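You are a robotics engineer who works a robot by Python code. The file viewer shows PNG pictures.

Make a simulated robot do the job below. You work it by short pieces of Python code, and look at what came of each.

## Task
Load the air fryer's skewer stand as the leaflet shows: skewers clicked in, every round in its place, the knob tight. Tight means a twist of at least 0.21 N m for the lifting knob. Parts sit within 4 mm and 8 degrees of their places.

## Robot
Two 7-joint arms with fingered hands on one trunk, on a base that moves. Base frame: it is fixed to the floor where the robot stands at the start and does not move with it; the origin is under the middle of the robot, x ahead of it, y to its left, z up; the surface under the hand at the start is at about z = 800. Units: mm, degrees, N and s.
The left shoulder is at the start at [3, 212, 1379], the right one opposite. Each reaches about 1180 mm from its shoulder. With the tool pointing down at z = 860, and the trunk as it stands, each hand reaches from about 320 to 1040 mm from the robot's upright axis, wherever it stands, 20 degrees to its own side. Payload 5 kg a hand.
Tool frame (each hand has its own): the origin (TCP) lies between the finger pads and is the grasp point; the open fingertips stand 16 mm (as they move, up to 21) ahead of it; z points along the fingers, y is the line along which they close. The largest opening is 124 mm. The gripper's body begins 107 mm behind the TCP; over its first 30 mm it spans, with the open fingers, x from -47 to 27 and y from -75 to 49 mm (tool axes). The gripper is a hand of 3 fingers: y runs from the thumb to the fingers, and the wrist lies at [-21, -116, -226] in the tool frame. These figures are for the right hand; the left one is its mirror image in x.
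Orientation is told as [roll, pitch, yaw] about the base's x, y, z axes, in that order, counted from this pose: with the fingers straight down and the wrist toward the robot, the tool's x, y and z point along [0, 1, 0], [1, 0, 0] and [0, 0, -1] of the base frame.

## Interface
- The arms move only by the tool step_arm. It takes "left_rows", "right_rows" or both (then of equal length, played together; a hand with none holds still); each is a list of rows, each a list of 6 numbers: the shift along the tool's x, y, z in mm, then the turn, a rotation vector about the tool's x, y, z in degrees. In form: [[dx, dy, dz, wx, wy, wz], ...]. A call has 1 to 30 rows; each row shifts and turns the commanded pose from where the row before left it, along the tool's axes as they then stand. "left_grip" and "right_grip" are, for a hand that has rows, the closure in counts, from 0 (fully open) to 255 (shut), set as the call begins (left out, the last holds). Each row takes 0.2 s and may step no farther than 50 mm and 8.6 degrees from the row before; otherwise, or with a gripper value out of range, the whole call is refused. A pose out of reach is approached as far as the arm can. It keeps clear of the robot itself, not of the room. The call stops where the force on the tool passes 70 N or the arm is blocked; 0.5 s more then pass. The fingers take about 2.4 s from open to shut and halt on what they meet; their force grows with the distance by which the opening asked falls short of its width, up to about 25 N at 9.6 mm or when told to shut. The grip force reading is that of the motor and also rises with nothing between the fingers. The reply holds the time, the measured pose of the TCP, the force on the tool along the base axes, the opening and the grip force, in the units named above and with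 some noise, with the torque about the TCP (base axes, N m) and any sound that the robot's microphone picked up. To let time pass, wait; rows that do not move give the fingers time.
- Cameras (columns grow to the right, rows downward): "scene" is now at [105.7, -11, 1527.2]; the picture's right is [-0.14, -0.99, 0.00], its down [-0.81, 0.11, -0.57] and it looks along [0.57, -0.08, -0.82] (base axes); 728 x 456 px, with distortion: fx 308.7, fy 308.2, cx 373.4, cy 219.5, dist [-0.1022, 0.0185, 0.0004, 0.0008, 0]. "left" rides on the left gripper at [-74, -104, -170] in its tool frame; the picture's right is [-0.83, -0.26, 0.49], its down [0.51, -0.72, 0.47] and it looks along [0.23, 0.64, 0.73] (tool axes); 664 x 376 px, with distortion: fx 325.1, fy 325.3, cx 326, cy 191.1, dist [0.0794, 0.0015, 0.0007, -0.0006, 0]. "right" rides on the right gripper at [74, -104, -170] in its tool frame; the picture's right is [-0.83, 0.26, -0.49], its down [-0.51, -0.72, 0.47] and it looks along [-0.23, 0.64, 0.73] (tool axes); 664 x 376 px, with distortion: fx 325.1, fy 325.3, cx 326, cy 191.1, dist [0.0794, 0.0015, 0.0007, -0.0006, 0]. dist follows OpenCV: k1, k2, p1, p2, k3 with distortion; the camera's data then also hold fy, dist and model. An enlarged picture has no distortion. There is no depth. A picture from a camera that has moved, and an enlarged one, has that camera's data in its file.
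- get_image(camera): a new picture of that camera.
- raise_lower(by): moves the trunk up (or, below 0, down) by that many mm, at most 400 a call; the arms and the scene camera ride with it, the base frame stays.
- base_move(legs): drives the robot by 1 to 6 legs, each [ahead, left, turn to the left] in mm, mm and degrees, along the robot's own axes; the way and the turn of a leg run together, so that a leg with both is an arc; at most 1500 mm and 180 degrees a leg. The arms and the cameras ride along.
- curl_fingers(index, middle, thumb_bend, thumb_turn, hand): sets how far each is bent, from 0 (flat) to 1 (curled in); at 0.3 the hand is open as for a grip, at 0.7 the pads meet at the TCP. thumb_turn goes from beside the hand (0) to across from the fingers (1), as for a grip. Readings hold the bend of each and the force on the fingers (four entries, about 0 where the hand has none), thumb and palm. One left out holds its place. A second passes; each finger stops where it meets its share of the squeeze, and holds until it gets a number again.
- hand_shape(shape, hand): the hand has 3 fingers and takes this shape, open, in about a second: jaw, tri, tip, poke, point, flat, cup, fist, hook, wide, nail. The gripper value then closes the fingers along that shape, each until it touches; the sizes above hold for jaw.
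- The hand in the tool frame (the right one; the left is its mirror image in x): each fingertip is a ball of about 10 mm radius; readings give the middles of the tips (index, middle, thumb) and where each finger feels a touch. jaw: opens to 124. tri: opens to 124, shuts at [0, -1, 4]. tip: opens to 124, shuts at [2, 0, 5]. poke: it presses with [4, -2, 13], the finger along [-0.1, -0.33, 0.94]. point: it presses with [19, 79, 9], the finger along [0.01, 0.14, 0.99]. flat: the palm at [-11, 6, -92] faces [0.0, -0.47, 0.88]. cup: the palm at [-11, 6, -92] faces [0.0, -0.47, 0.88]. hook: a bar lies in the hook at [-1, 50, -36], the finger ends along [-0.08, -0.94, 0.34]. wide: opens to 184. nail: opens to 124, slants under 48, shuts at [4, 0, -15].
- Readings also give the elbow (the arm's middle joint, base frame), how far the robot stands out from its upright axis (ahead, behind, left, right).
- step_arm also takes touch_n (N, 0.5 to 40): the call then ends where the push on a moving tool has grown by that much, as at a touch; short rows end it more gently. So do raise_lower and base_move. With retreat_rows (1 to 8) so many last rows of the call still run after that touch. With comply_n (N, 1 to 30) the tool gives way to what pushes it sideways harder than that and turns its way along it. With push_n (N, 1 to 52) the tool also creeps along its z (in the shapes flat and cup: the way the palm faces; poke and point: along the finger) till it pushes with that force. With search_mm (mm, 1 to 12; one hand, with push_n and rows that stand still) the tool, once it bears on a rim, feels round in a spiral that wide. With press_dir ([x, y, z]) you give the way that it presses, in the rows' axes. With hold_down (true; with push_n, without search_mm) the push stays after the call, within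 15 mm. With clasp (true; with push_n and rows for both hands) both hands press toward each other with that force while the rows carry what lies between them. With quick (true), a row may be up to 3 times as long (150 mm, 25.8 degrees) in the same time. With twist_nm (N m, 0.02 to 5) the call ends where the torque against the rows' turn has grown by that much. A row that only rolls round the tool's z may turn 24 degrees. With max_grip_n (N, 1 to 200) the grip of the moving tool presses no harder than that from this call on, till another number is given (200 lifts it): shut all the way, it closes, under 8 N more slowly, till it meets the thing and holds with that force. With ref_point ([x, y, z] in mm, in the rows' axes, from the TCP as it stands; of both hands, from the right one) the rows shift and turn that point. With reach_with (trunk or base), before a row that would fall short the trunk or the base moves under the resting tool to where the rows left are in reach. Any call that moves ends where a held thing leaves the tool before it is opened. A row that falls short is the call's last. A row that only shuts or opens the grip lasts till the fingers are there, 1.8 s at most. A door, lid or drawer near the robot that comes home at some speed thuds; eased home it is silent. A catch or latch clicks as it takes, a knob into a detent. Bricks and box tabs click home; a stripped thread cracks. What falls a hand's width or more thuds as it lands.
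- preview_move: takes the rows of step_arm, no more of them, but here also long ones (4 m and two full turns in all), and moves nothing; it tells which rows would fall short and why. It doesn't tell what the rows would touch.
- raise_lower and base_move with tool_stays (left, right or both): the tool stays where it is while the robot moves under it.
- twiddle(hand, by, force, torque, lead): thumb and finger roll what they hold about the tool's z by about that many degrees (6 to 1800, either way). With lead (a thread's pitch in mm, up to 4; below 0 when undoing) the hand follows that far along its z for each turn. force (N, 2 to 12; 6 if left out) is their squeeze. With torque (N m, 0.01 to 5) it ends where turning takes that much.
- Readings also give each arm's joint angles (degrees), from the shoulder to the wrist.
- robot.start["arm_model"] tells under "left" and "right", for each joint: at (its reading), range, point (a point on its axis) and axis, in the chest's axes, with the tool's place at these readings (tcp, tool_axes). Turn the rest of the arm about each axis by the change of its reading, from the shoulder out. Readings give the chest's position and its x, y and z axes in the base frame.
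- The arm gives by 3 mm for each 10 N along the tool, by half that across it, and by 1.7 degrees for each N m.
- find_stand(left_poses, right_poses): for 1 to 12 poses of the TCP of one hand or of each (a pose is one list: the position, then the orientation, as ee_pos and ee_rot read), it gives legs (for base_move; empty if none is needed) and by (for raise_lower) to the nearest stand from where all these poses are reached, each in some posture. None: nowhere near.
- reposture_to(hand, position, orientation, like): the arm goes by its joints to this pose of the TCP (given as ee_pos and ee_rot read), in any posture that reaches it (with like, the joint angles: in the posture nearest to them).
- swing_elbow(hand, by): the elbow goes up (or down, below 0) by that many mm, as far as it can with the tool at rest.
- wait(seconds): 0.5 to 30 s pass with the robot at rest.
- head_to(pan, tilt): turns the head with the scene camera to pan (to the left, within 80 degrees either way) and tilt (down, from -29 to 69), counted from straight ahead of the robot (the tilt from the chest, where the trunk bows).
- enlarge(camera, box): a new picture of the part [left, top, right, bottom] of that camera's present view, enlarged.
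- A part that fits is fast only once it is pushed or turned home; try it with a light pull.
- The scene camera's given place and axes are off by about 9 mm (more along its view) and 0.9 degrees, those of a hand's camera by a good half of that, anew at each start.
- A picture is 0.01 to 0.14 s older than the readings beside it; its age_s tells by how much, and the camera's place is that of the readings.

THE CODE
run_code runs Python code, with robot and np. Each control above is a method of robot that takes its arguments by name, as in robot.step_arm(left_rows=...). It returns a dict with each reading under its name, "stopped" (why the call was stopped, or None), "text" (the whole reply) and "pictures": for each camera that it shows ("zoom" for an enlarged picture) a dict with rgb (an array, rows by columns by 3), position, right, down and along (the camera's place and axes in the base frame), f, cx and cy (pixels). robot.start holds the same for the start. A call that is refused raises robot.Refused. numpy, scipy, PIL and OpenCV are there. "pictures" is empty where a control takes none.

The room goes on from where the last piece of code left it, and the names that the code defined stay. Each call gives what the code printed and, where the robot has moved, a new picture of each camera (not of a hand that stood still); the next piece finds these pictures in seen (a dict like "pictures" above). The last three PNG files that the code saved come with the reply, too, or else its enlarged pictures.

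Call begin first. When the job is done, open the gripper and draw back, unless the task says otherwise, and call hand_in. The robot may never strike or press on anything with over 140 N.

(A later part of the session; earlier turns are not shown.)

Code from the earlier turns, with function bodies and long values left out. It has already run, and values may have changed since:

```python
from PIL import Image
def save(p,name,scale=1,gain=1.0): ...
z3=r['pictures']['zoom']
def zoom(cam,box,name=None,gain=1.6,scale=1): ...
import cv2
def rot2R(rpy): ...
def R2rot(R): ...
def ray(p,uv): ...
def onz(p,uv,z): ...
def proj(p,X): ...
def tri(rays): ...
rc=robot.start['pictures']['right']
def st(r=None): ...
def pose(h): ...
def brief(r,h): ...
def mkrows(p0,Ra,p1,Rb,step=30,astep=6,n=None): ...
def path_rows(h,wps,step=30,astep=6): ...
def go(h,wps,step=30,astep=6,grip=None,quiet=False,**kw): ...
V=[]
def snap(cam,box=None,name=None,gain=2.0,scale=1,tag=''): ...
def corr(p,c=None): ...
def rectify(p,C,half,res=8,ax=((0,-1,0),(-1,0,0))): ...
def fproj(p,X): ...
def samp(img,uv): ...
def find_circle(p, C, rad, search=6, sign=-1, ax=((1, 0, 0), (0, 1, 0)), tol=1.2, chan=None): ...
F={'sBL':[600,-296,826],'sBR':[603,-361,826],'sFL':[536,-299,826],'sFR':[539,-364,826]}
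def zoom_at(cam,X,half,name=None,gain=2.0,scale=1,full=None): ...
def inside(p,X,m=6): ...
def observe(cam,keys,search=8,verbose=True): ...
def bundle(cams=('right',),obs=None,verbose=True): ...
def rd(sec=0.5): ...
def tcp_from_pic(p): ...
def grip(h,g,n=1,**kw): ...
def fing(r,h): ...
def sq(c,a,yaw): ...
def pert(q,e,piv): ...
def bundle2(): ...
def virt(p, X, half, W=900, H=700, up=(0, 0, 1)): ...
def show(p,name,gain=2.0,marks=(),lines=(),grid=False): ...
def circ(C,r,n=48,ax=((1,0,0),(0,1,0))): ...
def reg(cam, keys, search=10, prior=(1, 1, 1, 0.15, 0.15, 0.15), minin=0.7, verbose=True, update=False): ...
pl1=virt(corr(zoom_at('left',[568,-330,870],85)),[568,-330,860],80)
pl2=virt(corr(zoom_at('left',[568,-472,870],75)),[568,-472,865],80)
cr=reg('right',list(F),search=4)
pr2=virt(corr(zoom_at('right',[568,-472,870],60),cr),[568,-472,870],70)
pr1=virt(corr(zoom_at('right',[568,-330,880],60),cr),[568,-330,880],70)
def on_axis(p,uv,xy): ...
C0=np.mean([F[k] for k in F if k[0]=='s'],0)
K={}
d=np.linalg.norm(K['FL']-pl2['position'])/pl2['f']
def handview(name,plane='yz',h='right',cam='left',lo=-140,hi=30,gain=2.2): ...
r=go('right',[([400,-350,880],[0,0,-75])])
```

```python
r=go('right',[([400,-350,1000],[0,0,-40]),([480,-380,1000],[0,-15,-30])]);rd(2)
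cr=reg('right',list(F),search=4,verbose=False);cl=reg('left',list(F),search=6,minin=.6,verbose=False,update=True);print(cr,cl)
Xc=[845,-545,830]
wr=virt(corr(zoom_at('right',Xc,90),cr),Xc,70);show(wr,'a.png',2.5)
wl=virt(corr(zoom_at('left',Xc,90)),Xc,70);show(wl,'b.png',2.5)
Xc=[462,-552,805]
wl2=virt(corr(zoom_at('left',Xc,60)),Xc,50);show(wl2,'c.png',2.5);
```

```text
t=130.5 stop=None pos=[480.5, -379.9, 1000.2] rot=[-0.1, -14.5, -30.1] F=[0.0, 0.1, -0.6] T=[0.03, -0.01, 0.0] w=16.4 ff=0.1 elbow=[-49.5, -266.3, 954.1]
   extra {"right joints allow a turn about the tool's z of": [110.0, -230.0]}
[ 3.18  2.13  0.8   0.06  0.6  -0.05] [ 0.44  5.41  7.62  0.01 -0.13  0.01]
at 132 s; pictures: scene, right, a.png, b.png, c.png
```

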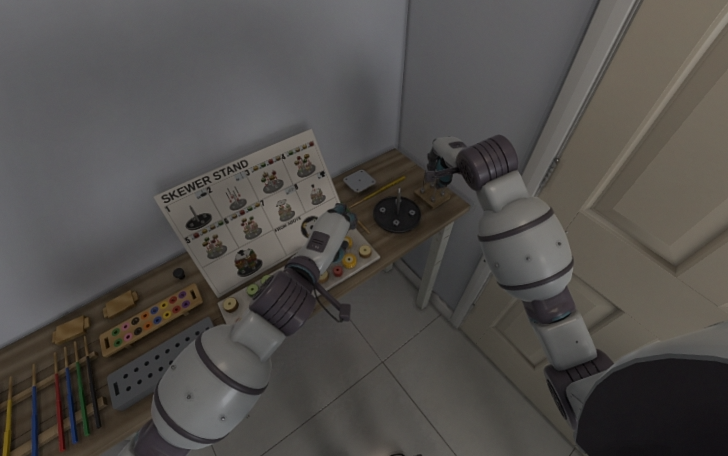

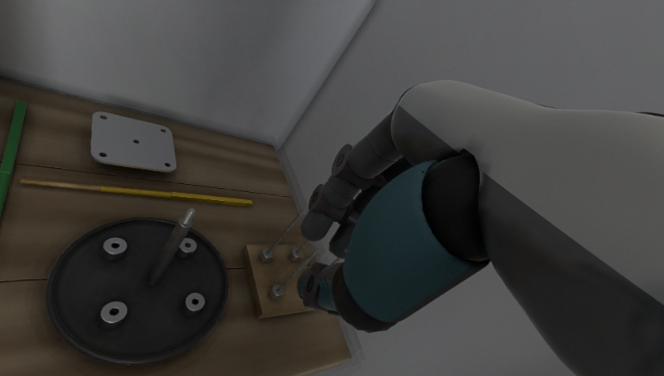

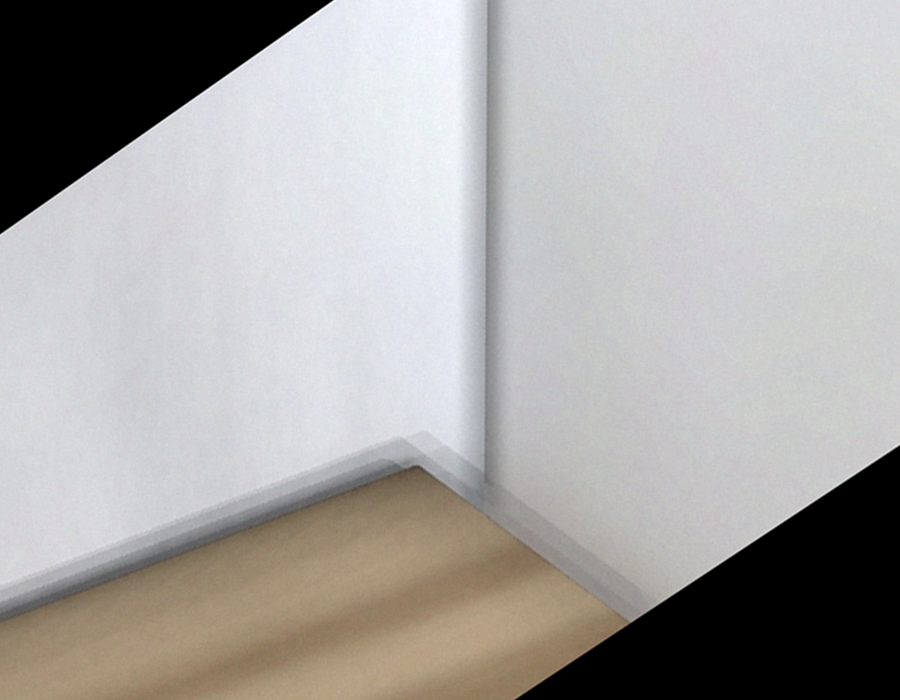

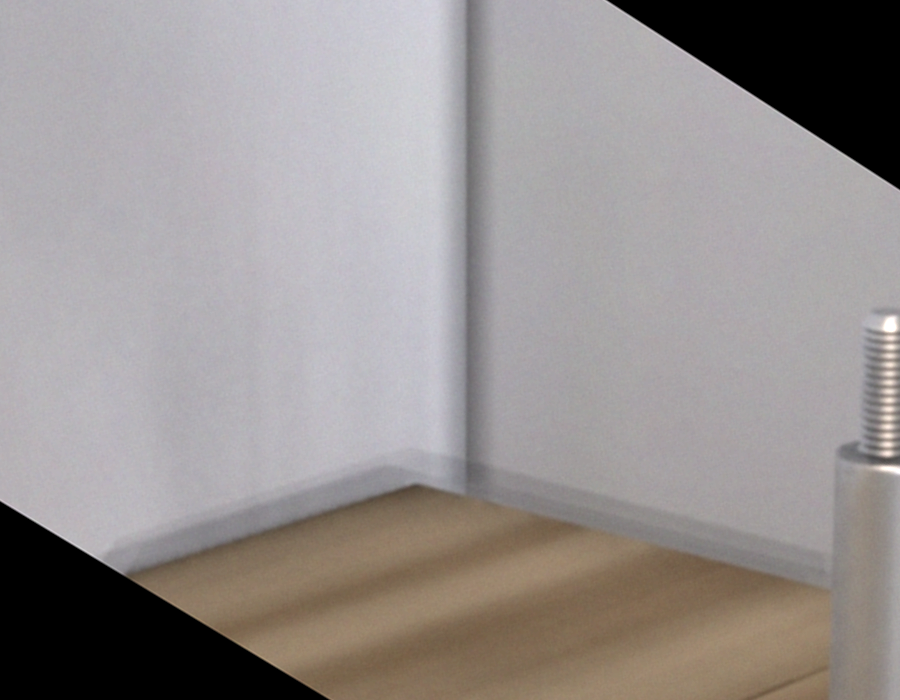

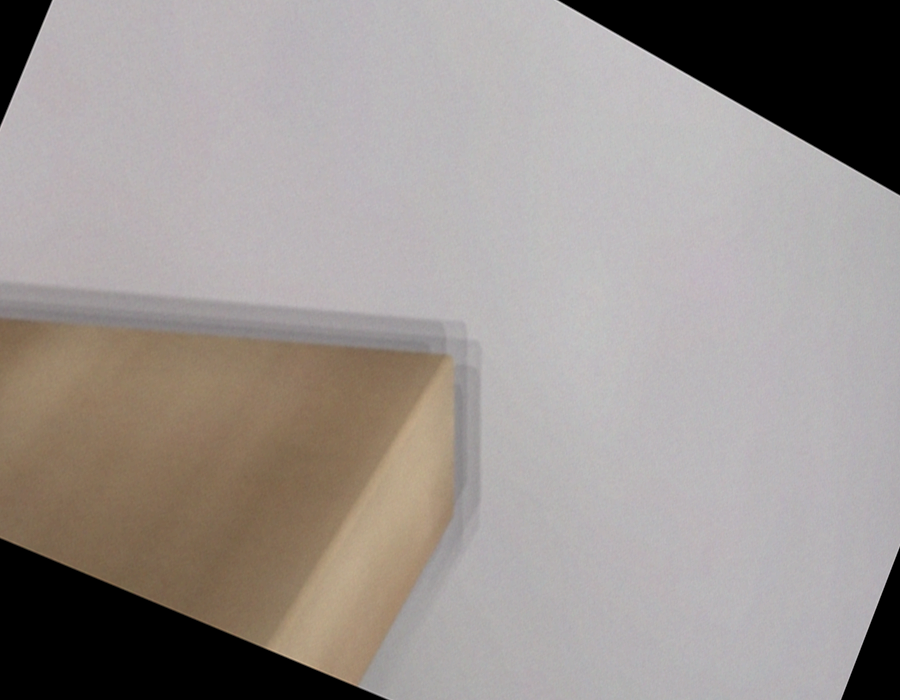

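```python
def flat(o,d): 
    d=d.copy();d[2]=0;o=o.copy();o[2]=0;return o,d/np.linalg.norm(d)
print('corner',tri([flat(*ray(wr,(486,250))),flat(*ray(wl,(467,250)))]))
print('table BR',tri([ray(wr,(418,465)),ray(wl,(415,484))]),'table FR',onz(wl2,(450,355),805))
print('corner via start view',tri([flat(*ray(wr,(486,250))),flat(*ray(wl,(467,250))),flat(*ray(corr(dict(rc,cam='right')),(432,0)))]))
# hand footprint (tool x,y) for opening w, within z>-88
def foot(w):
    e=(w-16)/2
    return [(-24,24,4,62+e*.6),(-17,17,-57-e*.5,-6),(-15,33,-56-e*.3,-10)]
def clear(pt,w):
    ds=[]
    for x0,x1,y0,y1 in foot(w):
        dx=max(x0-pt[0],0,pt[0]-x1);dy=max(y0-pt[1],0,pt[1]-y1);ds.append(np.hypot(dx,dy))
    return min(ds)
def scan(C,others,w,yaws):
    for yw in yaws:
        R=rot2R([0,0,yw]);c=[round(clear((R.T@(np.array(o)-C))[:2],w)-r_,1) for o,r_ in others]
        pts=np.array([[x,y,0] for x0,x1,y0,y1 in foot(w) for x in(x0,x1) for y in(y0,y1)]+[[-37,45,0],[-75,-116,0]])@R.T+C
        print('   yaw',yw,c,'ymin',pts[:-1][pts[:-1,1].argmin()][:2],'wrist',pts[-1,:2])
print('BL');scan(K['BL'],[(K[k],1.8) for k in('FL','BR','FR')],26,range(-50,-20,5))
print('FL');scan(K['FL'],[(K[k],1.8) for k in('BR','FR')],26,range(-15,10,5))
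print('FR');scan(K['FR'],[(K[k],1.8) for k in('BR',)],26,range(-55,-30,5))
print('BR');scan(K['BR'],[(K[k],1.8) for k in('FR',)],26,range(-50,-20,5))
```

```text
corner (array([ 855.23, -560.43,    0.  ]), [1.2505552149377763e-12, 1.3642420526593924e-12])
table BR (array([ 850.35, -540.53,  801.8 ]), [0.14344163531385787, 0.14344163531409546]) table FR [ 461.49 -550.12  805.  ]
corner via start view (array([ 512.1 , -261.04,    0.  ]), [56.144121125576014, 38.553063630684704, 20.076920968584965])
BL
   yaw -50 [np.float64(20.7), np.float64(1.4), np.float64(40.9)] ymin [ 615.64 -519.12] wrist [ 460.22 -413.25]
   yaw -45 [np.float64(17.8), np.float64(4.3), np.float64(41.3)] ymin [ 621.23 -516.83] wrist [ 457.18 -424.91]
   yaw -40 [np.float64(14.7), np.float64(7.0), np.float64(42.0)] ymin [ 626.61 -514.07] wrist [ 455.17 -436.79]
   yaw -35 [np.float64(11.4), np.float64(9.5), np.float64(43.0)] ymin [ 631.72 -510.84] wrist [ 454.2 -448.8]
   yaw -30 [np.float64(7.8), np.float64(11.7), np.float64(44.2)] ymin [ 612.71 -508.45] wrist [ 454.28 -460.85]
   yaw -25 [np.float64(4.0), np.float64(13.6), np.float64(43.7)] ymin [ 617.39 -506.45] wrist [ 455.41 -472.85]
FL
   yaw -15 [np.float64(1.7), np.float64(16.9)] ymin [ 576.24 -503.21] wrist [ 410.89 -498.25]
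   yaw -10 [np.float64(6.9), np.float64(17.9)] ymin [ 580.24 -500.08] wrist [ 415.09 -509.54]
   yaw -5 [np.float64(11.8), np.float64(18.6)] ymin [ 583.95 -496.61] wrist [ 420.25 -520.43]
   yaw 0 [np.float64(16.5), np.float64(19.1)] ymin [ 587.35 -492.83] wrist [ 426.35 -530.83]
   yaw 5 [np.float64(20.8), np.float64(19.8)] ymin [ 590.4  -488.76] wrist [ 433.33 -540.65]
FR
   yaw -55 [np.float64(16.1)] ymin [ 562.02 -567.61] wrist [ 416.43 -448.6 ]
   yaw -50 [np.float64(13.7)] ymin [ 567.8  -565.82] wrist [ 412.38 -459.95]
   yaw -45 [np.float64(10.9)] ymin [ 573.39 -563.53] wrist [ 409.34 -471.61]
   yaw -40 [np.float64(7.9)] ymin [ 578.77 -560.77] wrist [ 407.33 -483.49]
   yaw -35 [np.float64(4.6)] ymin [ 583.88 -557.54] wrist [ 406.36 -495.5 ]
BR
   yaw -50 [np.float64(20.7)] ymin [ 617.24 -563.33] wrist [ 461.83 -457.46]
   yaw -45 [np.float64(17.9)] ymin [ 622.84 -561.04] wrist [ 458.79 -469.12]
   yaw -40 [np.float64(14.9)] ymin [ 628.21 -558.28] wrist [ 456.78 -481.  ]
   yaw -35 [np.float64(11.6)] ymin [ 633.32 -555.05] wrist [ 455.81 -493.01]
   yaw -30 [np.float64(8.1)] ymin [ 614.32 -552.65] wrist [ 455.89 -505.06]
   yaw -25 [np.float64(4.4)] ymin [ 618.99 -550.66] wrist [ 457.02 -517.06]
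at 132 s; pictures: none, as the robot has not moved
```

```python
def settle(h,P,rot,tol=0.4,n=3,wait=1.0,**kw):
    for i in range(n):
        r=go(h,[(P,rot)],quiet=True,**kw)
        if r['stopped']: return r
        r=rd(wait)
        if np.linalg.norm(pose(h)[0]-P)<tol: break
    return r
def tool_true(cam,c):
    # true tool pose given registered camera correction c
    p=snap(cam);a=corr(p,c);b=corr(p)
    Ra=np.stack([a['right'],a['down'],a['along']],1);Rb=np.stack([b['right'],b['down'],b['along']],1)
    P,R=pose(cam);D=Ra@Rb.T
    return a['position']+D@(P-b['position']),D@R
r=grip('right',202,2);fing(r,'right')
Rg=rot2R([0,0,-34]);tgt=K['BL']-Rg[:,1]*2.5;tgt[2]=950
r=go('right',[([540,-420,980],[0,0,-34])])
r=settle('right',tgt,[0,0,-34]);brief(r,'right')
cr=reg('right',list(F),search=4,verbose=True);print(tool_true('right',cr)[0],tgt)
handview('a.png',lo=-60,hi=130)
```

```text
t 133.2 tri w 26.2 ff 0.1 [0.0, 0.1, 0.0, 0.1, 0.0, 0.0] tips [[12.6, 22.7, 4.4], [-10.8, 23.4, 3.8], [0.3, -22.6, 3.8]] bend [0.62, 0.62, 0.62, 1.0] {'left_mean force': [0.1, 0.19, -0.02], 'right_mean force': [-0.36, -0.04, 0.37], "right joints allow a turn about the tool's z of": [110.0, -230.0]}
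t=135.0 stop=None pos=[541.0, -422.0, 979.2] rot=[0.4, -0.2, -33.7] F=[0.2, -0.6, -0.1] T=[0.0, -0.02, -0.02] w=26.3 ff=0.0 elbow=[54.2, -288.9, 993.5]
   extra {"right joints allow a turn about the tool's z of": [190.0, -210.0]}
t=140.3 stop=None pos=[589.2, -452.5, 950.1] rot=[-0.2, 0.4, -34.1] F=[1.4, 0.8, 0.0] T=[0.02, 0.0, -0.02] w=26.3 ff=0.1 elbow=[87.7, -294.2, 1006.6]
   extra {'left_mean force': [-0.26, -0.29, 0.0], 'right_mean force': [0.09, 0.07, 0.03]}
   sBL [-0.79 -0.44  0.  ] 8.94 1.0
   sBR [-0.74 -0.29  0.  ] 8.94 1.0
   pBR [-1.01 -0.3   0.  ] 3.55 0.69
   pFR [-0.93 -0.3   0.  ] 3.54 0.92
   pC [-2.11 -0.51  0.  ] 2.65 0.68
  reg right ['sBL', 'sBR', 'pFR'] [ 2.51  0.92  1.2  -0.07  0.5  -0.05] res [-0.02 -0.02  0.03  0.   -0.01  0.01]
[ 589.85 -452.27  950.53] [ 590.17 -452.5   950.  ]
at 140 s; pictures: scene, right, a.png
```

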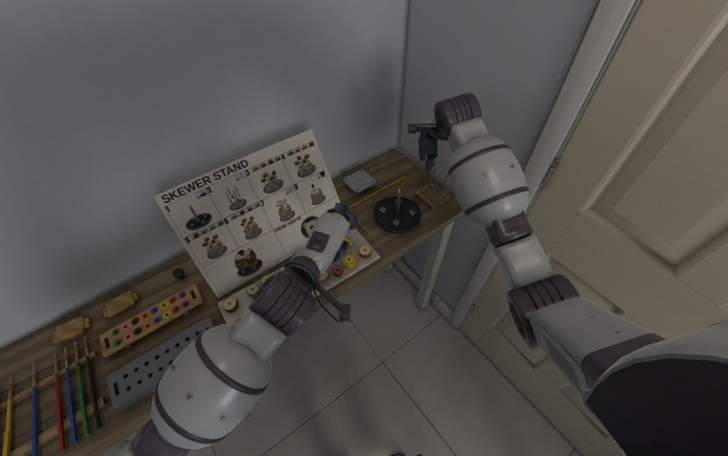

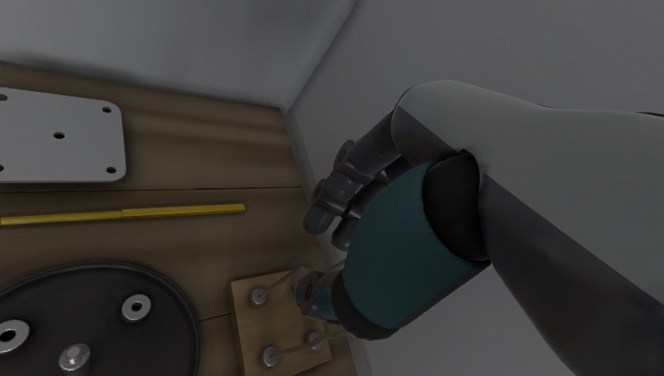

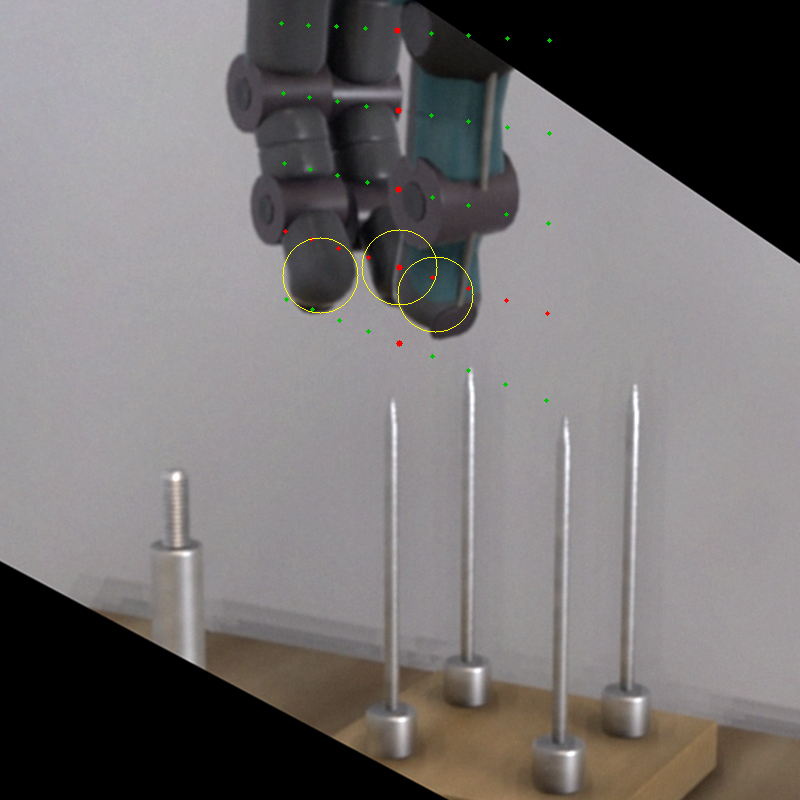

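```python
def rel(h,d,step=10,**kw):
    p,R=pose(h); return go(h,[(p+np.array(d,float),None)],step=step,**kw)
r=rel('right',[0,0,-110],step=5,touch_n=2.5)
r=rd(1);brief(r,'right');fing(r,'right')
handview('a.png',lo=-110,hi=30)
snap('right',[240,170,400,330],'b.png',gain=2.5,scale=1.3);
```

```text
t=145.2 stop=None pos=[590.6, -452.9, 839.7] rot=[-0.2, 0.4, -34.1] F=[0.0, -0.8, -0.1] T=[0.01, 0.03, 0.01] w=26.3 ff=0.0 elbow=[69.4, -271.6, 983.2]
   extra {"right joints allow a turn about the tool's z of": [130.0, -120.0]}
t=146.2 stop=None pos=[590.4, -452.9, 839.8] rot=[-0.2, 0.4, -34.1] F=[0.0, 0.4, -0.2] T=[0.01, -0.03, -0.01] w=26.3 ff=0.1 elbow=[69.4, -271.6, 983.2]
   extra {'left_mean force': [0.16, 0.0, 0.08], 'right_mean force': [-0.1, -0.33, -0.21]}
  t 146.2 tri w 26.3 ff 0.1 [0.1, 0.0, 0.0, 0.1, 0.0, 0.0] tips [[12.6, 22.7, 4.4], [-10.8, 23.4, 3.8], [0.3, -22.6, 3.8]] bend [0.62, 0.62, 0.62, 1.0] {'left_mean force': [0.16, 0.0, 0.08], 'right_mean force': [-0.1, -0.33, -0.21]}
at 146 s; pictures: scene, right, a.png, b.png
```

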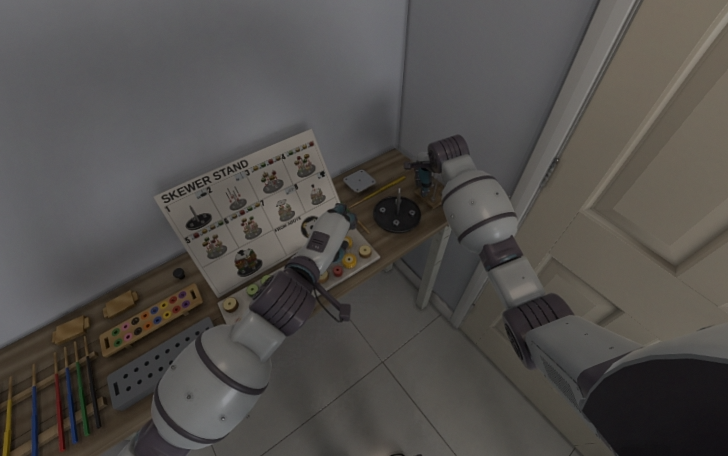

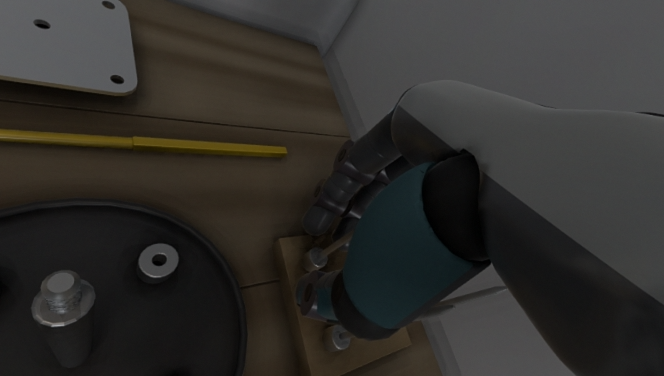

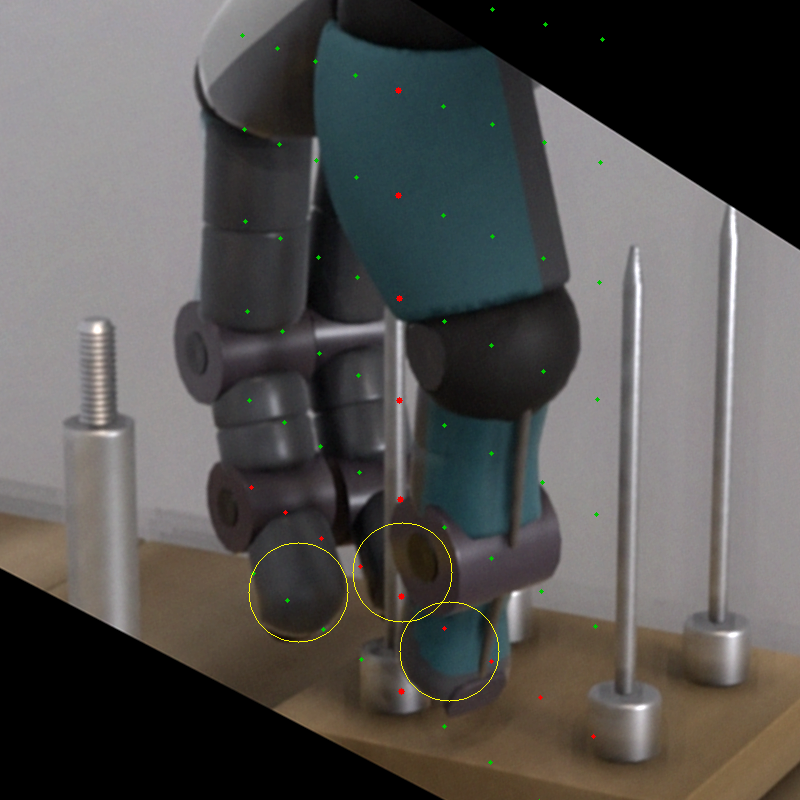

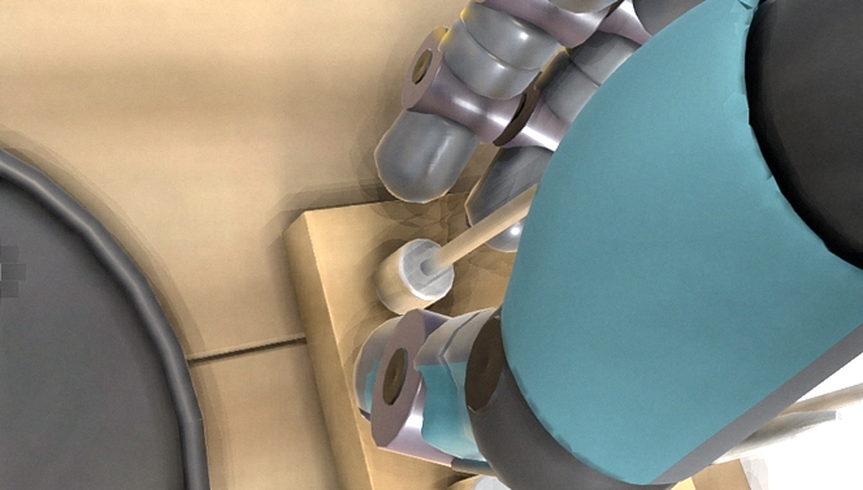

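```python
r=rel('right',[0,0,-13],step=1,touch_n=1.5);print(r['text'])
r=rd(1);brief(r,'right');fing(r,'right')
handview('a.png',lo=-50,hi=30)
```

```text
t=148.8 stop=stopped in row 11 (right hand): the force on the tool changed by as much as was asked; the commanded pose now lies on the row's line, as far along as the tool got pos=[589.7, -453.3, 829.9] rot=[-0.2, 0.4, -34.1] F=[-0.4, 0.2, 0.8] T=[0.0, -0.01, -0.01] w=27.7 ff=0.1 elbow=[68.1, -265.7, 984.5]
   extra {"right joints allow a turn about the tool's z of": [130.0, -110.0], 'stopped in row 11 (right hand)': "the force on the tool changed by as much as was asked; the commanded pose now lies on the row's line, as far along as the tool got"}
t: 148.8
left_ee_pos: [480.7, -99.8, 970.4]
left_ee_rot: [0.0, -39.7, -51.7]
left_wrist_force: [0.5, -0.2, -0.4]
left_wrist_torque: [0.02, 0.01, 0.01]
left_grip_width: 27.9
left_finger_force: 0.1
left_shape: jaw
left_bend: [0.61, 0.61, 0.6, 1.0]
left_finger forces: [0.0, 0.0, 0.1, 0.1, 0.0, 0.1]
left_fingertips: [[-7.6, 23.8, 5.4], [15.1, 22.7, 5.0], [0.0, -24.9, 3.2]]
left_joint angles: [11.8, 29.8, -40.4, 127.6, -12.7, -41.0, 38.6]
left_elbow: [241.8, 509.3, 956.1]
right_ee_pos: [589.7, -453.3, 829.9]
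right_ee_rot: [-0.2, 0.4, -34.1]
right_wrist_force: [-0.4, 0.2, 0.8]
right_wrist_torque: [0.0, -0.01, -0.01]
right_grip_width: 27.7
right_finger_force: 0.1
right_shape: tri
right_bend: [0.62, 0.62, 0.61, 1.0]
right_finger forces: [0.3, 0.0, 0.0, 0.1, 0.0, 0.0]
right_fingertips: [[12.6, 22.7, 4.4], [-10.8, 23.4, 3.8], [0.3, -22.6, 3.8]]
right_joint angles: [33.1, 17.5, -11.4, 80.7, 10.2, -68.7, 18.1]
right_elbow: [68.1, -265.7, 984.5]
right joints allow a turn about the tool's z of: [130.0, -110.0]
trunk travel left (down, up): [-563.0, 0.0]
robot x, y, heading: [3.3, 153.4, -25.1]
stands out: [859.0, 260.0, 521.0, 426.0]
chest position: [-14.9, 157.4, 1382.2]
chest axes: [[0.9002, -0.4191, -0.1183], [0.4221, 0.9065, 0.0], [0.1073, -0.0499, 0.993]]
head pan, tilt: [-10.0, 50.1]
stopped in row 11 (right hand): the force on the tool changed by as much as was asked; the commanded pose now lies on the row's line, as far along as the tool got
t=149.8 stop=None pos=[589.8, -453.5, 830.0] rot=[-0.2, 0.4, -34.1] F=[0.3, 0.0, -0.5] T=[0.02, 0.01, 0.0] w=27.8 ff=0.1 elbow=[66.0, -266.8, 985.2]
   extra {'left_mean force': [0.08, 0.19, -0.06], 'right_mean force': [0.03, 0.08, -0.02]}
  t 149.8 tri w 27.8 ff 0.1 [0.1, 0.0, 0.0, 0.0, 0.1, 0.0] tips [[12.5, 22.9, 4.5], [-10.8, 23.4, 3.8], [0.3, -22.6, 3.8]] bend [0.62, 0.62, 0.61, 1.0] {'left_mean force': [0.08, 0.19, -0.06], 'right_mean force': [0.03, 0.08, -0.02]}
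at 150 s; pictures: scene, right, a.png
```

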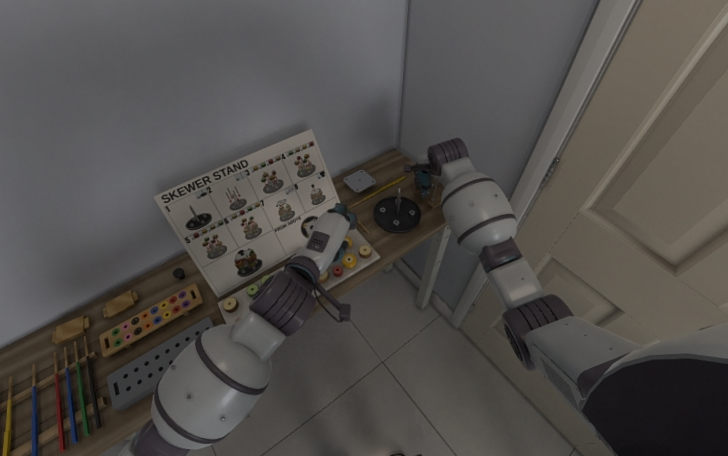

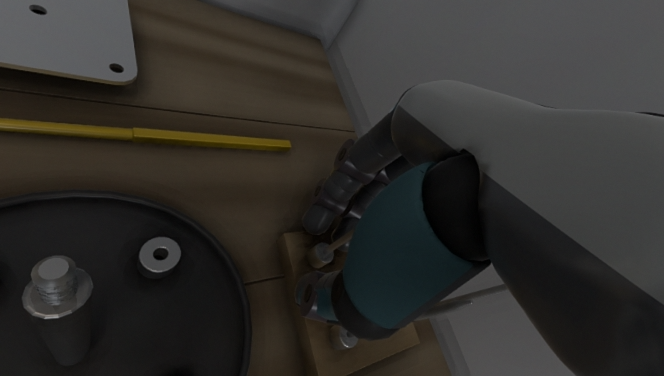

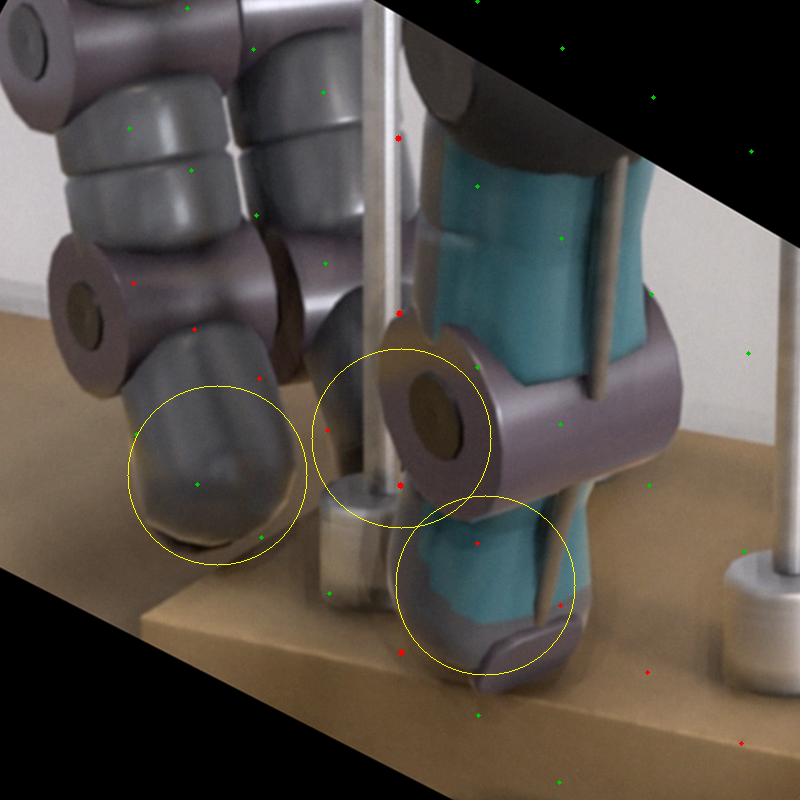

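```python
r=rel('right',[0,0,0.6],quiet=True)
r=grip('right',255,6,max_grip_n=7);brief(r,'right');fing(r,'right')
r=rd(1);brief(r,'right');fing(r,'right')
handview('a.png',lo=-50,hi=30)
snap('right',[270,200,380,310],'b.png',gain=2.2,scale=1.3);
```

```text
t=152.5 stop=None pos=[589.6, -453.3, 830.3] rot=[-0.2, 0.4, -34.1] F=[0.1, -0.6, -0.4] T=[-0.03, -0.03, -0.01] w=12.2 ff=3.8 elbow=[66.0, -266.8, 985.2]
   extra {'left_mean force': [0.01, -0.05, 0.04], 'right_mean force': [-0.01, -0.25, 0.43], 'right_touch': [None, [-3.5, 6.7, 5.1], None], "right joints allow a turn about the tool's z of": [130.0, -110.0]}
  t 152.5 tri w 12.2 ff 3.8 [0.0, 0.4, 0.1, 0.0, 0.2, 0.0] tips [[12.7, 20.5, 4.3], [-12.2, 8.9, 4.3], [0.3, -11.8, 2.9]] bend [0.63, 0.7, 0.66, 1.0] {'left_mean force': [0.01, -0.05, 0.04], 'right_mean force': [-0.01, -0.25, 0.43], 'right_touch': [None, [-3.5, 6.7, 5.1], None], "right joints allow a turn about the tool's z of": [130.0, -110.0]}
t=153.5 stop=None pos=[589.7, -453.3, 830.2] rot=[-0.2, 0.4, -34.1] F=[0.4, -0.2, 0.8] T=[0.01, -0.02, -0.02] w=9.1 ff=3.0 elbow=[66.0, -266.8, 985.2]
   extra {'left_mean force': [-0.06, 0.17, 0.11], 'right_mean force': [-0.1, 0.0, 0.14]}
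  t 153.5 tri w 9.1 ff 3.0 [0.0, 0.2, 0.0, 0.0, 0.0, 0.0] tips [[11.7, 19.9, 5.2], [-13.3, 7.9, 3.9], [-0.2, -11.9, 3.5]] bend [0.63, 0.71, 0.68, 1.0] {'left_mean force': [-0.06, 0.17, 0.11], 'right_mean force': [-0.1, 0.0, 0.14]}
at 154 s; pictures: scene, right, a.png, b.png
```

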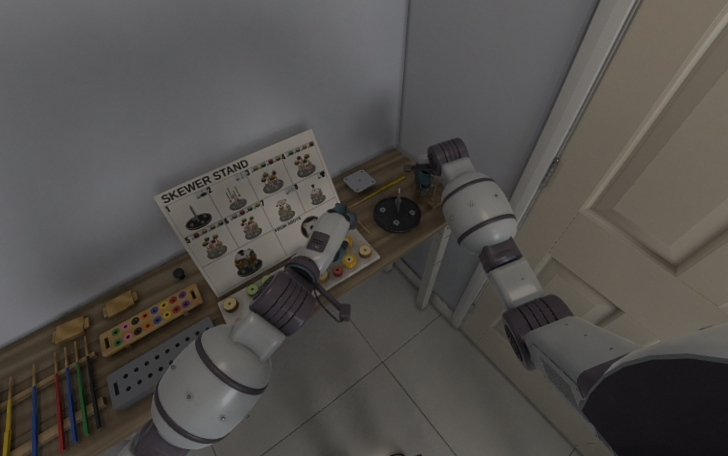

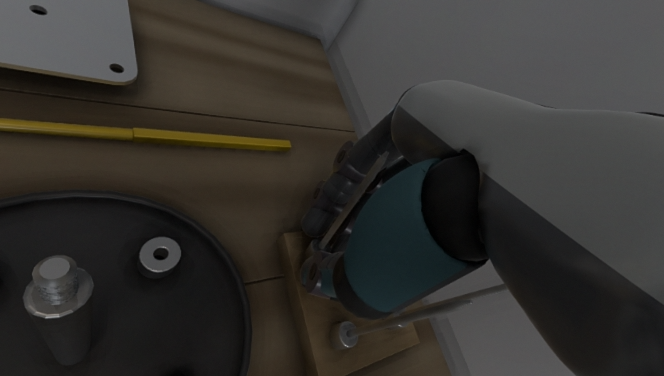

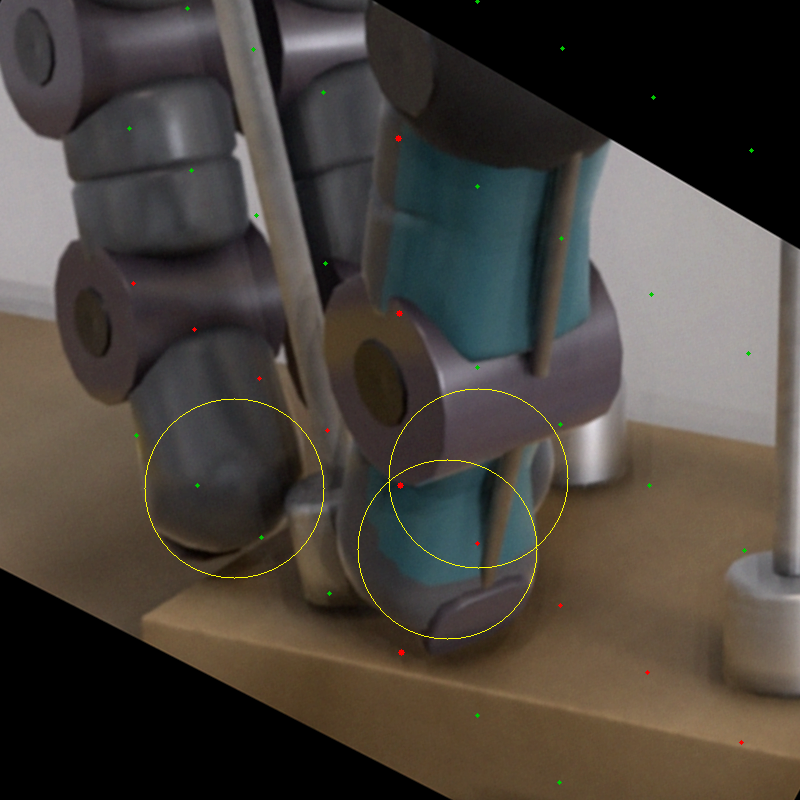

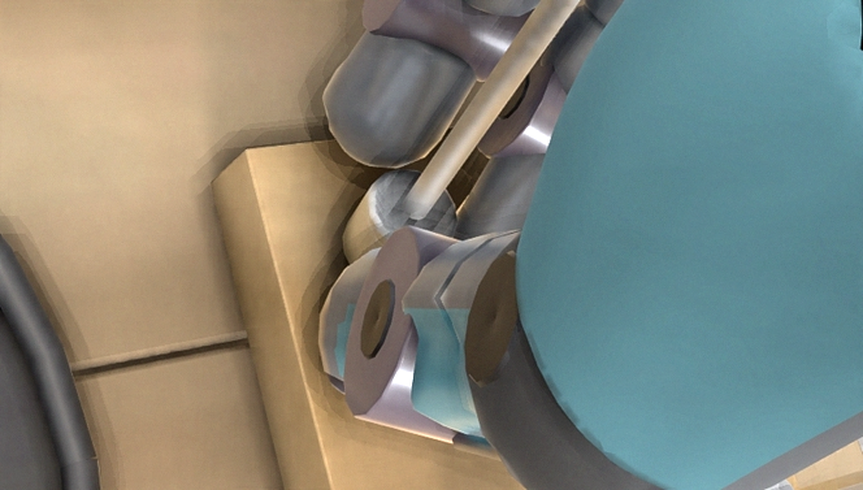

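```python
r=grip('right',205,4);brief(r,'right');fing(r,'right')
r=rel('right',[0,0,1.2],quiet=True)
r=rd(1);brief(r,'right');fing(r,'right')
handview('a.png',lo=-50,hi=30)
snap('right',[270,200,380,310],'b.png',gain=2.2,scale=1.3);
```

```text
t=155.1 stop=None pos=[589.7, -453.4, 830.2] rot=[-0.2, 0.4, -34.1] F=[0.2, 0.2, -0.1] T=[0.0, 0.0, -0.04] w=24.3 ff=0.0 elbow=[66.0, -266.8, 985.2]
   extra {'left_mean force': [0.1, 0.19, -0.16], 'right_mean force': [0.0, -0.25, 0.04], "right joints allow a turn about the tool's z of": [130.0, -110.0]}
  t 155.1 tri w 24.3 ff 0.0 [0.0, 0.0, 0.0, 0.0, 0.0, 0.0] tips [[12.2, 21.8, 5.0], [-11.9, 20.7, 5.1], [0.5, -23.4, 3.5]] bend [0.62, 0.62, 0.62, 1.0] {'left_mean force': [0.1, 0.19, -0.16], 'right_mean force': [0.0, -0.25, 0.04], "right joints allow a turn about the tool's z of": [130.0, -110.0]}
t=156.6 stop=None pos=[589.1, -452.2, 831.9] rot=[-0.2, 0.4, -34.1] F=[0.2, -0.6, -0.7] T=[0.01, 0.02, 0.01] w=24.3 ff=0.0 elbow=[66.0, -266.8, 985.2]
   extra {'left_mean force': [-0.3, -0.17, 0.07], 'right_mean force': [0.04, 0.31, -0.02]}
  t 156.6 tri w 24.3 ff 0.0 [0.0, 0.0, 0.0, 0.0, 0.0, 0.1] tips [[12.2, 21.8, 5.0], [-11.9, 20.7, 5.1], [0.5, -23.4, 3.5]] bend [0.62, 0.62, 0.62, 1.0] {'left_mean force': [-0.3, -0.17, 0.07], 'right_mean force': [0.04, 0.31, -0.02]}
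at 157 s; pictures: scene, right, a.png, b.png
```

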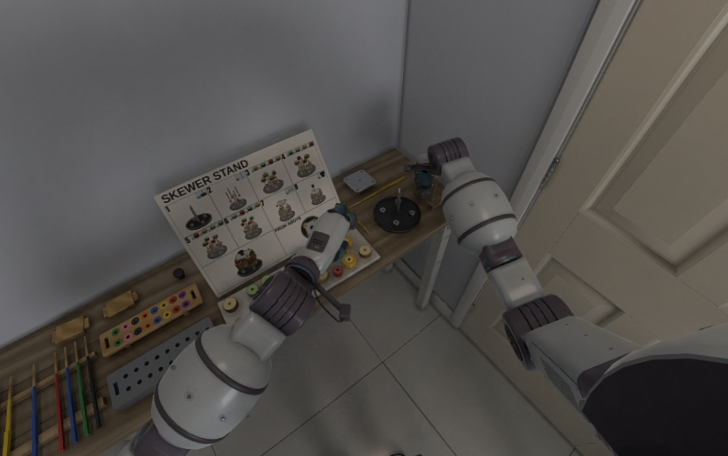

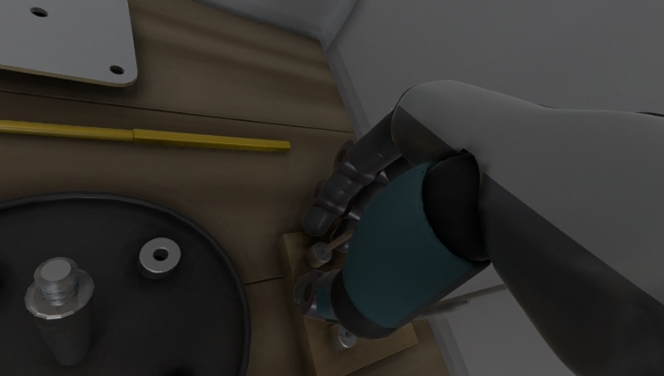

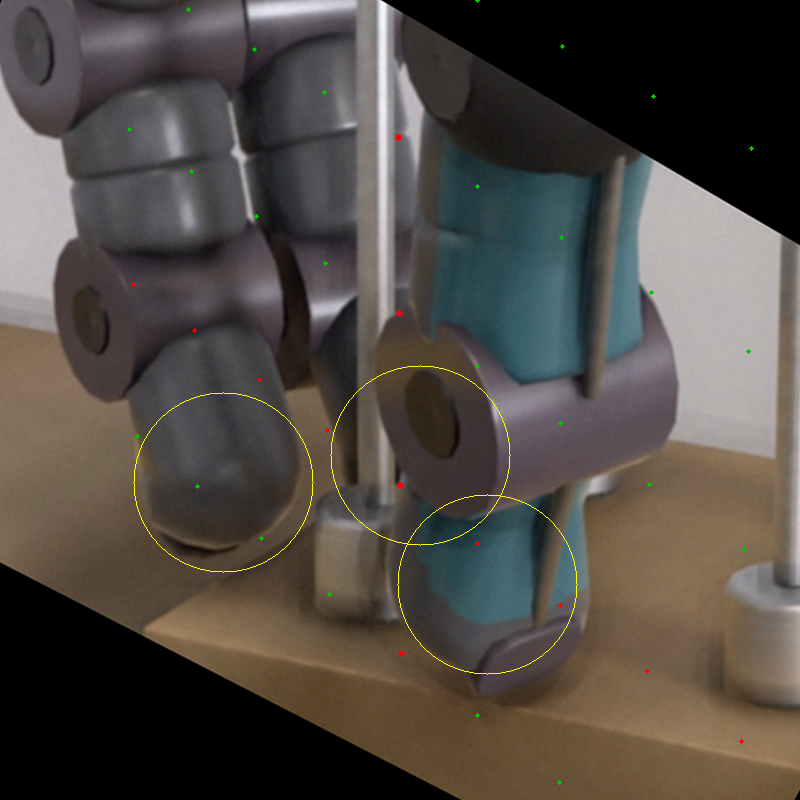

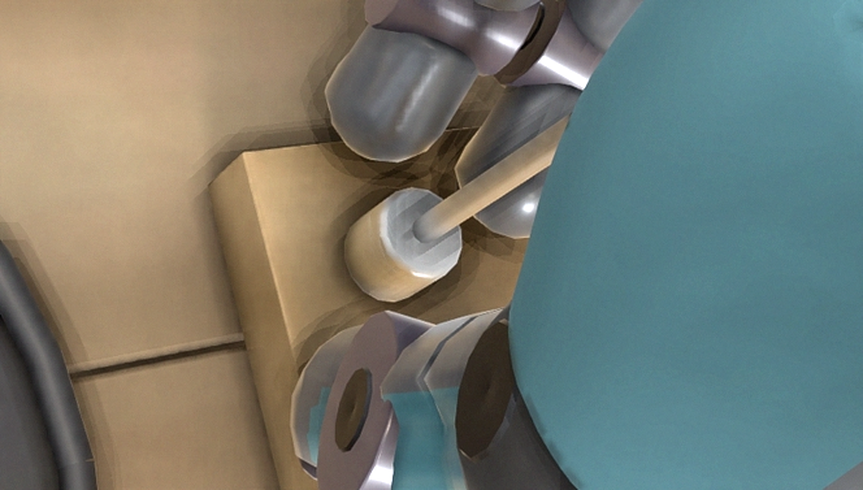

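```python
def totool(h,X):
    P,R=pose(h);return R.T@(np.array(X)-P)
zb=corr(V[-1]);print(V[-1]['cam'])
Cc=onz(zb,np.array([424,232])/1.3,828.8);print(Cc,totool('right',Cc))
print(find_circle(zb,Cc,6.6,search=1,sign=0,tol=.8))
for nm,uv in [('index',(388,104)),('middle',(515,178))]:
    o,d=ray(zb,np.array(uv)/1.3);P,R=pose('right');ot=R.T@(o-P);dt=R.T@d
    print(nm,ot+dt*(5-ot[2])/dt[2])
P,R=pose('right')
show(zb,'a.png',2.2,marks=[P+R@np.array(t) for t in st()['right_fingertips']]+[K['BL']],lines=[circ(Cc,7),circ(Cc-[0,0,12],7),[Cc,Cc+[0,0,80]]]);
cr=reg('right',list(F),search=4);print(tool_true('right',cr)[0],pose('right')[0])
```

```text
right
[ 592.09 -454.    828.8 ] [0.2  3.51 3.07]
(array([ 592.2 , -453.52,  828.8 ]), np.float64(6.822642354952456), np.float64(0.7777777777777778))
index [11.15 21.26  5.  ]
middle [-12.41  21.13   5.  ]
   sBR [-1.08 -0.82  0.  ] 8.9 1.0
   pFR [-1.78 -0.98  0.  ] 3.52 0.97
   pC [-1.95 -1.22  0.  ] 3.53 0.92
  reg right ['sBR', 'pFR', 'pC'] [ 2.09  0.96  0.6   0.05  0.49 -0.07] res [-0.01 -0.    0.02 -0.01 -0.01  0.01]
[ 589.99 -451.3   832.68] [ 589.1 -452.2  831.9]
at 157 s; pictures: a.png
```

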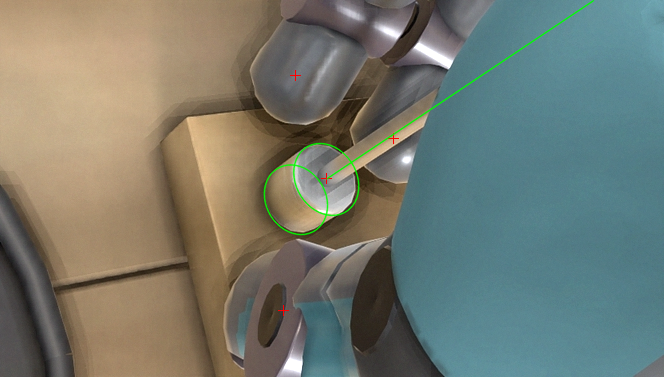

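```python
def trel(h,d,w=(0,0,0),n=1,**kw):
    r=st(robot.step_arm(**{h+'_rows':[[float(x)/n for x in list(d)+list(w)]]*n},**kw));return r
r=trel('right',[1,1,0.4]);r=rd(1);brief(r,'right');print(totool('right',[592.2,-453.5,828.8]))
r=grip('right',226,3);fing(r,'right')
z=snap('right',[270,200,380,310],'a.png',gain=2.2,scale=1.3)
C,rad,inl=find_circle(corr(z),[592.2,-453.5,828.8],6.8,search=2,sign=0,tol=.8);print(totool('right',C),rad,inl)
```

```text
t=158.4 stop=None pos=[589.7, -452.5, 830.7] rot=[-0.2, 0.4, -34.1] F=[0.1, -0.7, -0.2] T=[0.0, 0.0, 0.03] w=24.3 ff=0.0 elbow=[68.9, -268.4, 983.0]
   extra {'left_mean force': [-0.3, -0.08, -0.08], 'right_mean force': [0.0, 0.05, -0.13]}
[0.58 2.64 1.88]
  t 159.9 tri w 11.5 ff 0.0 [0.1, 0.0, 0.0, 0.1, 0.0, 0.1] tips [[11.4, 16.2, 4.9], [-13.1, 16.6, 4.9], [0.5, -18.1, 4.5]] bend [0.65, 0.66, 0.67, 1.0] {'left_mean force': [-0.02, -0.06, 0.13], 'right_mean force': [0.0, 0.08, 0.15], "right joints allow a turn about the tool's z of": [130.0, -110.0]}
[1.   4.72 1.86] 6.893026058203434 0.6666666666666666
at 160 s; pictures: scene, right, a.png
```

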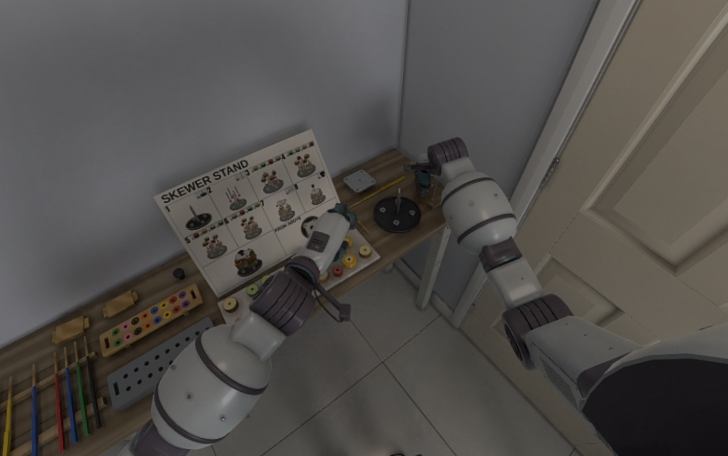

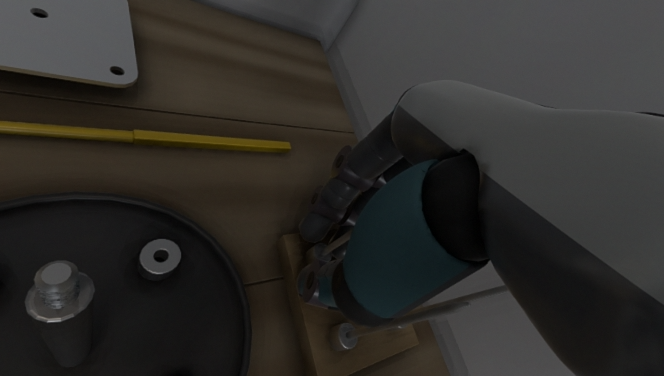

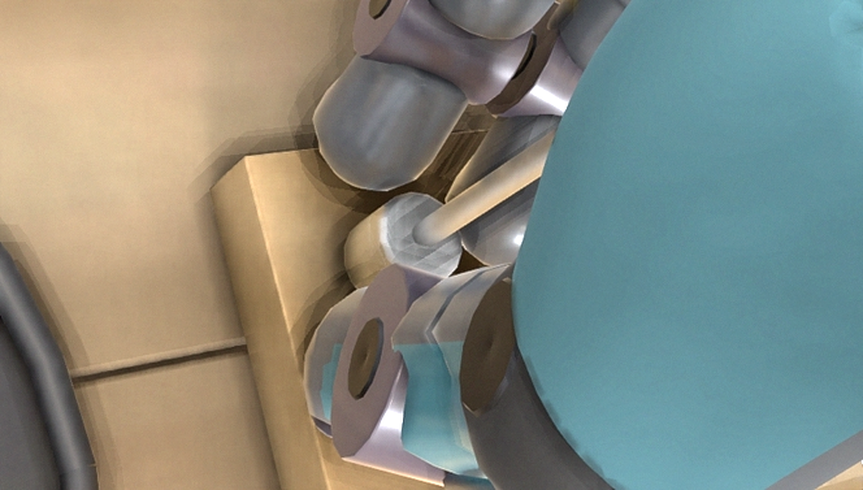

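```python
r=grip('right',255,6,max_grip_n=7);brief(r,'right');fing(r,'right')
r=rd(1);brief(r,'right');fing(r,'right')
handview('a.png',lo=-60,hi=30)
snap('right',[270,200,380,310],'b.png',gain=2.2,scale=1.3);
```

```text
t=161.9 stop=None pos=[589.8, -452.5, 830.6] rot=[-0.2, 0.4, -34.1] F=[0.2, 1.5, 0.4] T=[-0.01, 0.01, -0.02] w=2.9 ff=6.6 elbow=[68.9, -268.4, 983.0]
   extra {'left_mean force': [0.13, 0.01, -0.01], 'right_mean force': [-0.07, 0.0, 0.1], 'right_touch': [[5.1, 7.0, 5.8], [-6.4, 7.5, 6.1], [-0.2, -2.7, 4.8]], "right joints allow a turn about the tool's z of": [130.0, -110.0]}
  t 161.9 tri w 2.9 ff 6.6 [3.6, 4.6, 0.0, 0.0, 5.8, 0.0] tips [[12.6, 10.0, 5.0], [-13.4, 10.9, 5.2], [1.4, -12.1, 2.3]] bend [0.69, 0.69, 0.69, 1.0] {'left_mean force': [0.13, 0.01, -0.01], 'right_mean force': [-0.07, 0.0, 0.1], 'right_touch': [[5.1, 7.0, 5.8], [-6.4, 7.5, 6.1], [-0.2, -2.7, 4.8]], "right joints allow a turn about the tool's z of": [130.0, -110.0]}
t=162.9 stop=None pos=[589.8, -452.5, 830.6] rot=[-0.2, 0.4, -34.1] F=[0.1, 0.4, -0.1] T=[-0.01, -0.01, 0.04] w=2.9 ff=7.1 elbow=[68.9, -268.4, 983.0]
   extra {'left_mean force': [0.1, 0.15, -0.25], 'right_mean force': [-0.28, 0.05, -0.27], 'right_touch': [[5.3, 6.7, 6.3], [-5.9, 7.2, 6.2], [-0.5, -2.8, 5.0]]}
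  t 162.9 tri w 2.9 ff 7.1 [3.6, 4.7, 0.0, 0.0, 6.0, 0.0] tips [[12.6, 10.0, 5.0], [-13.4, 10.9, 5.2], [1.4, -12.1, 2.3]] bend [0.69, 0.69, 0.69, 1.0] {'left_mean force': [0.1, 0.15, -0.25], 'right_mean force': [-0.28, 0.05, -0.27], 'right_touch': [[5.3, 6.7, 6.3], [-5.9, 7.2, 6.2], [-0.5, -2.8, 5.0]]}
at 163 s; pictures: scene, right, a.png, b.png
```

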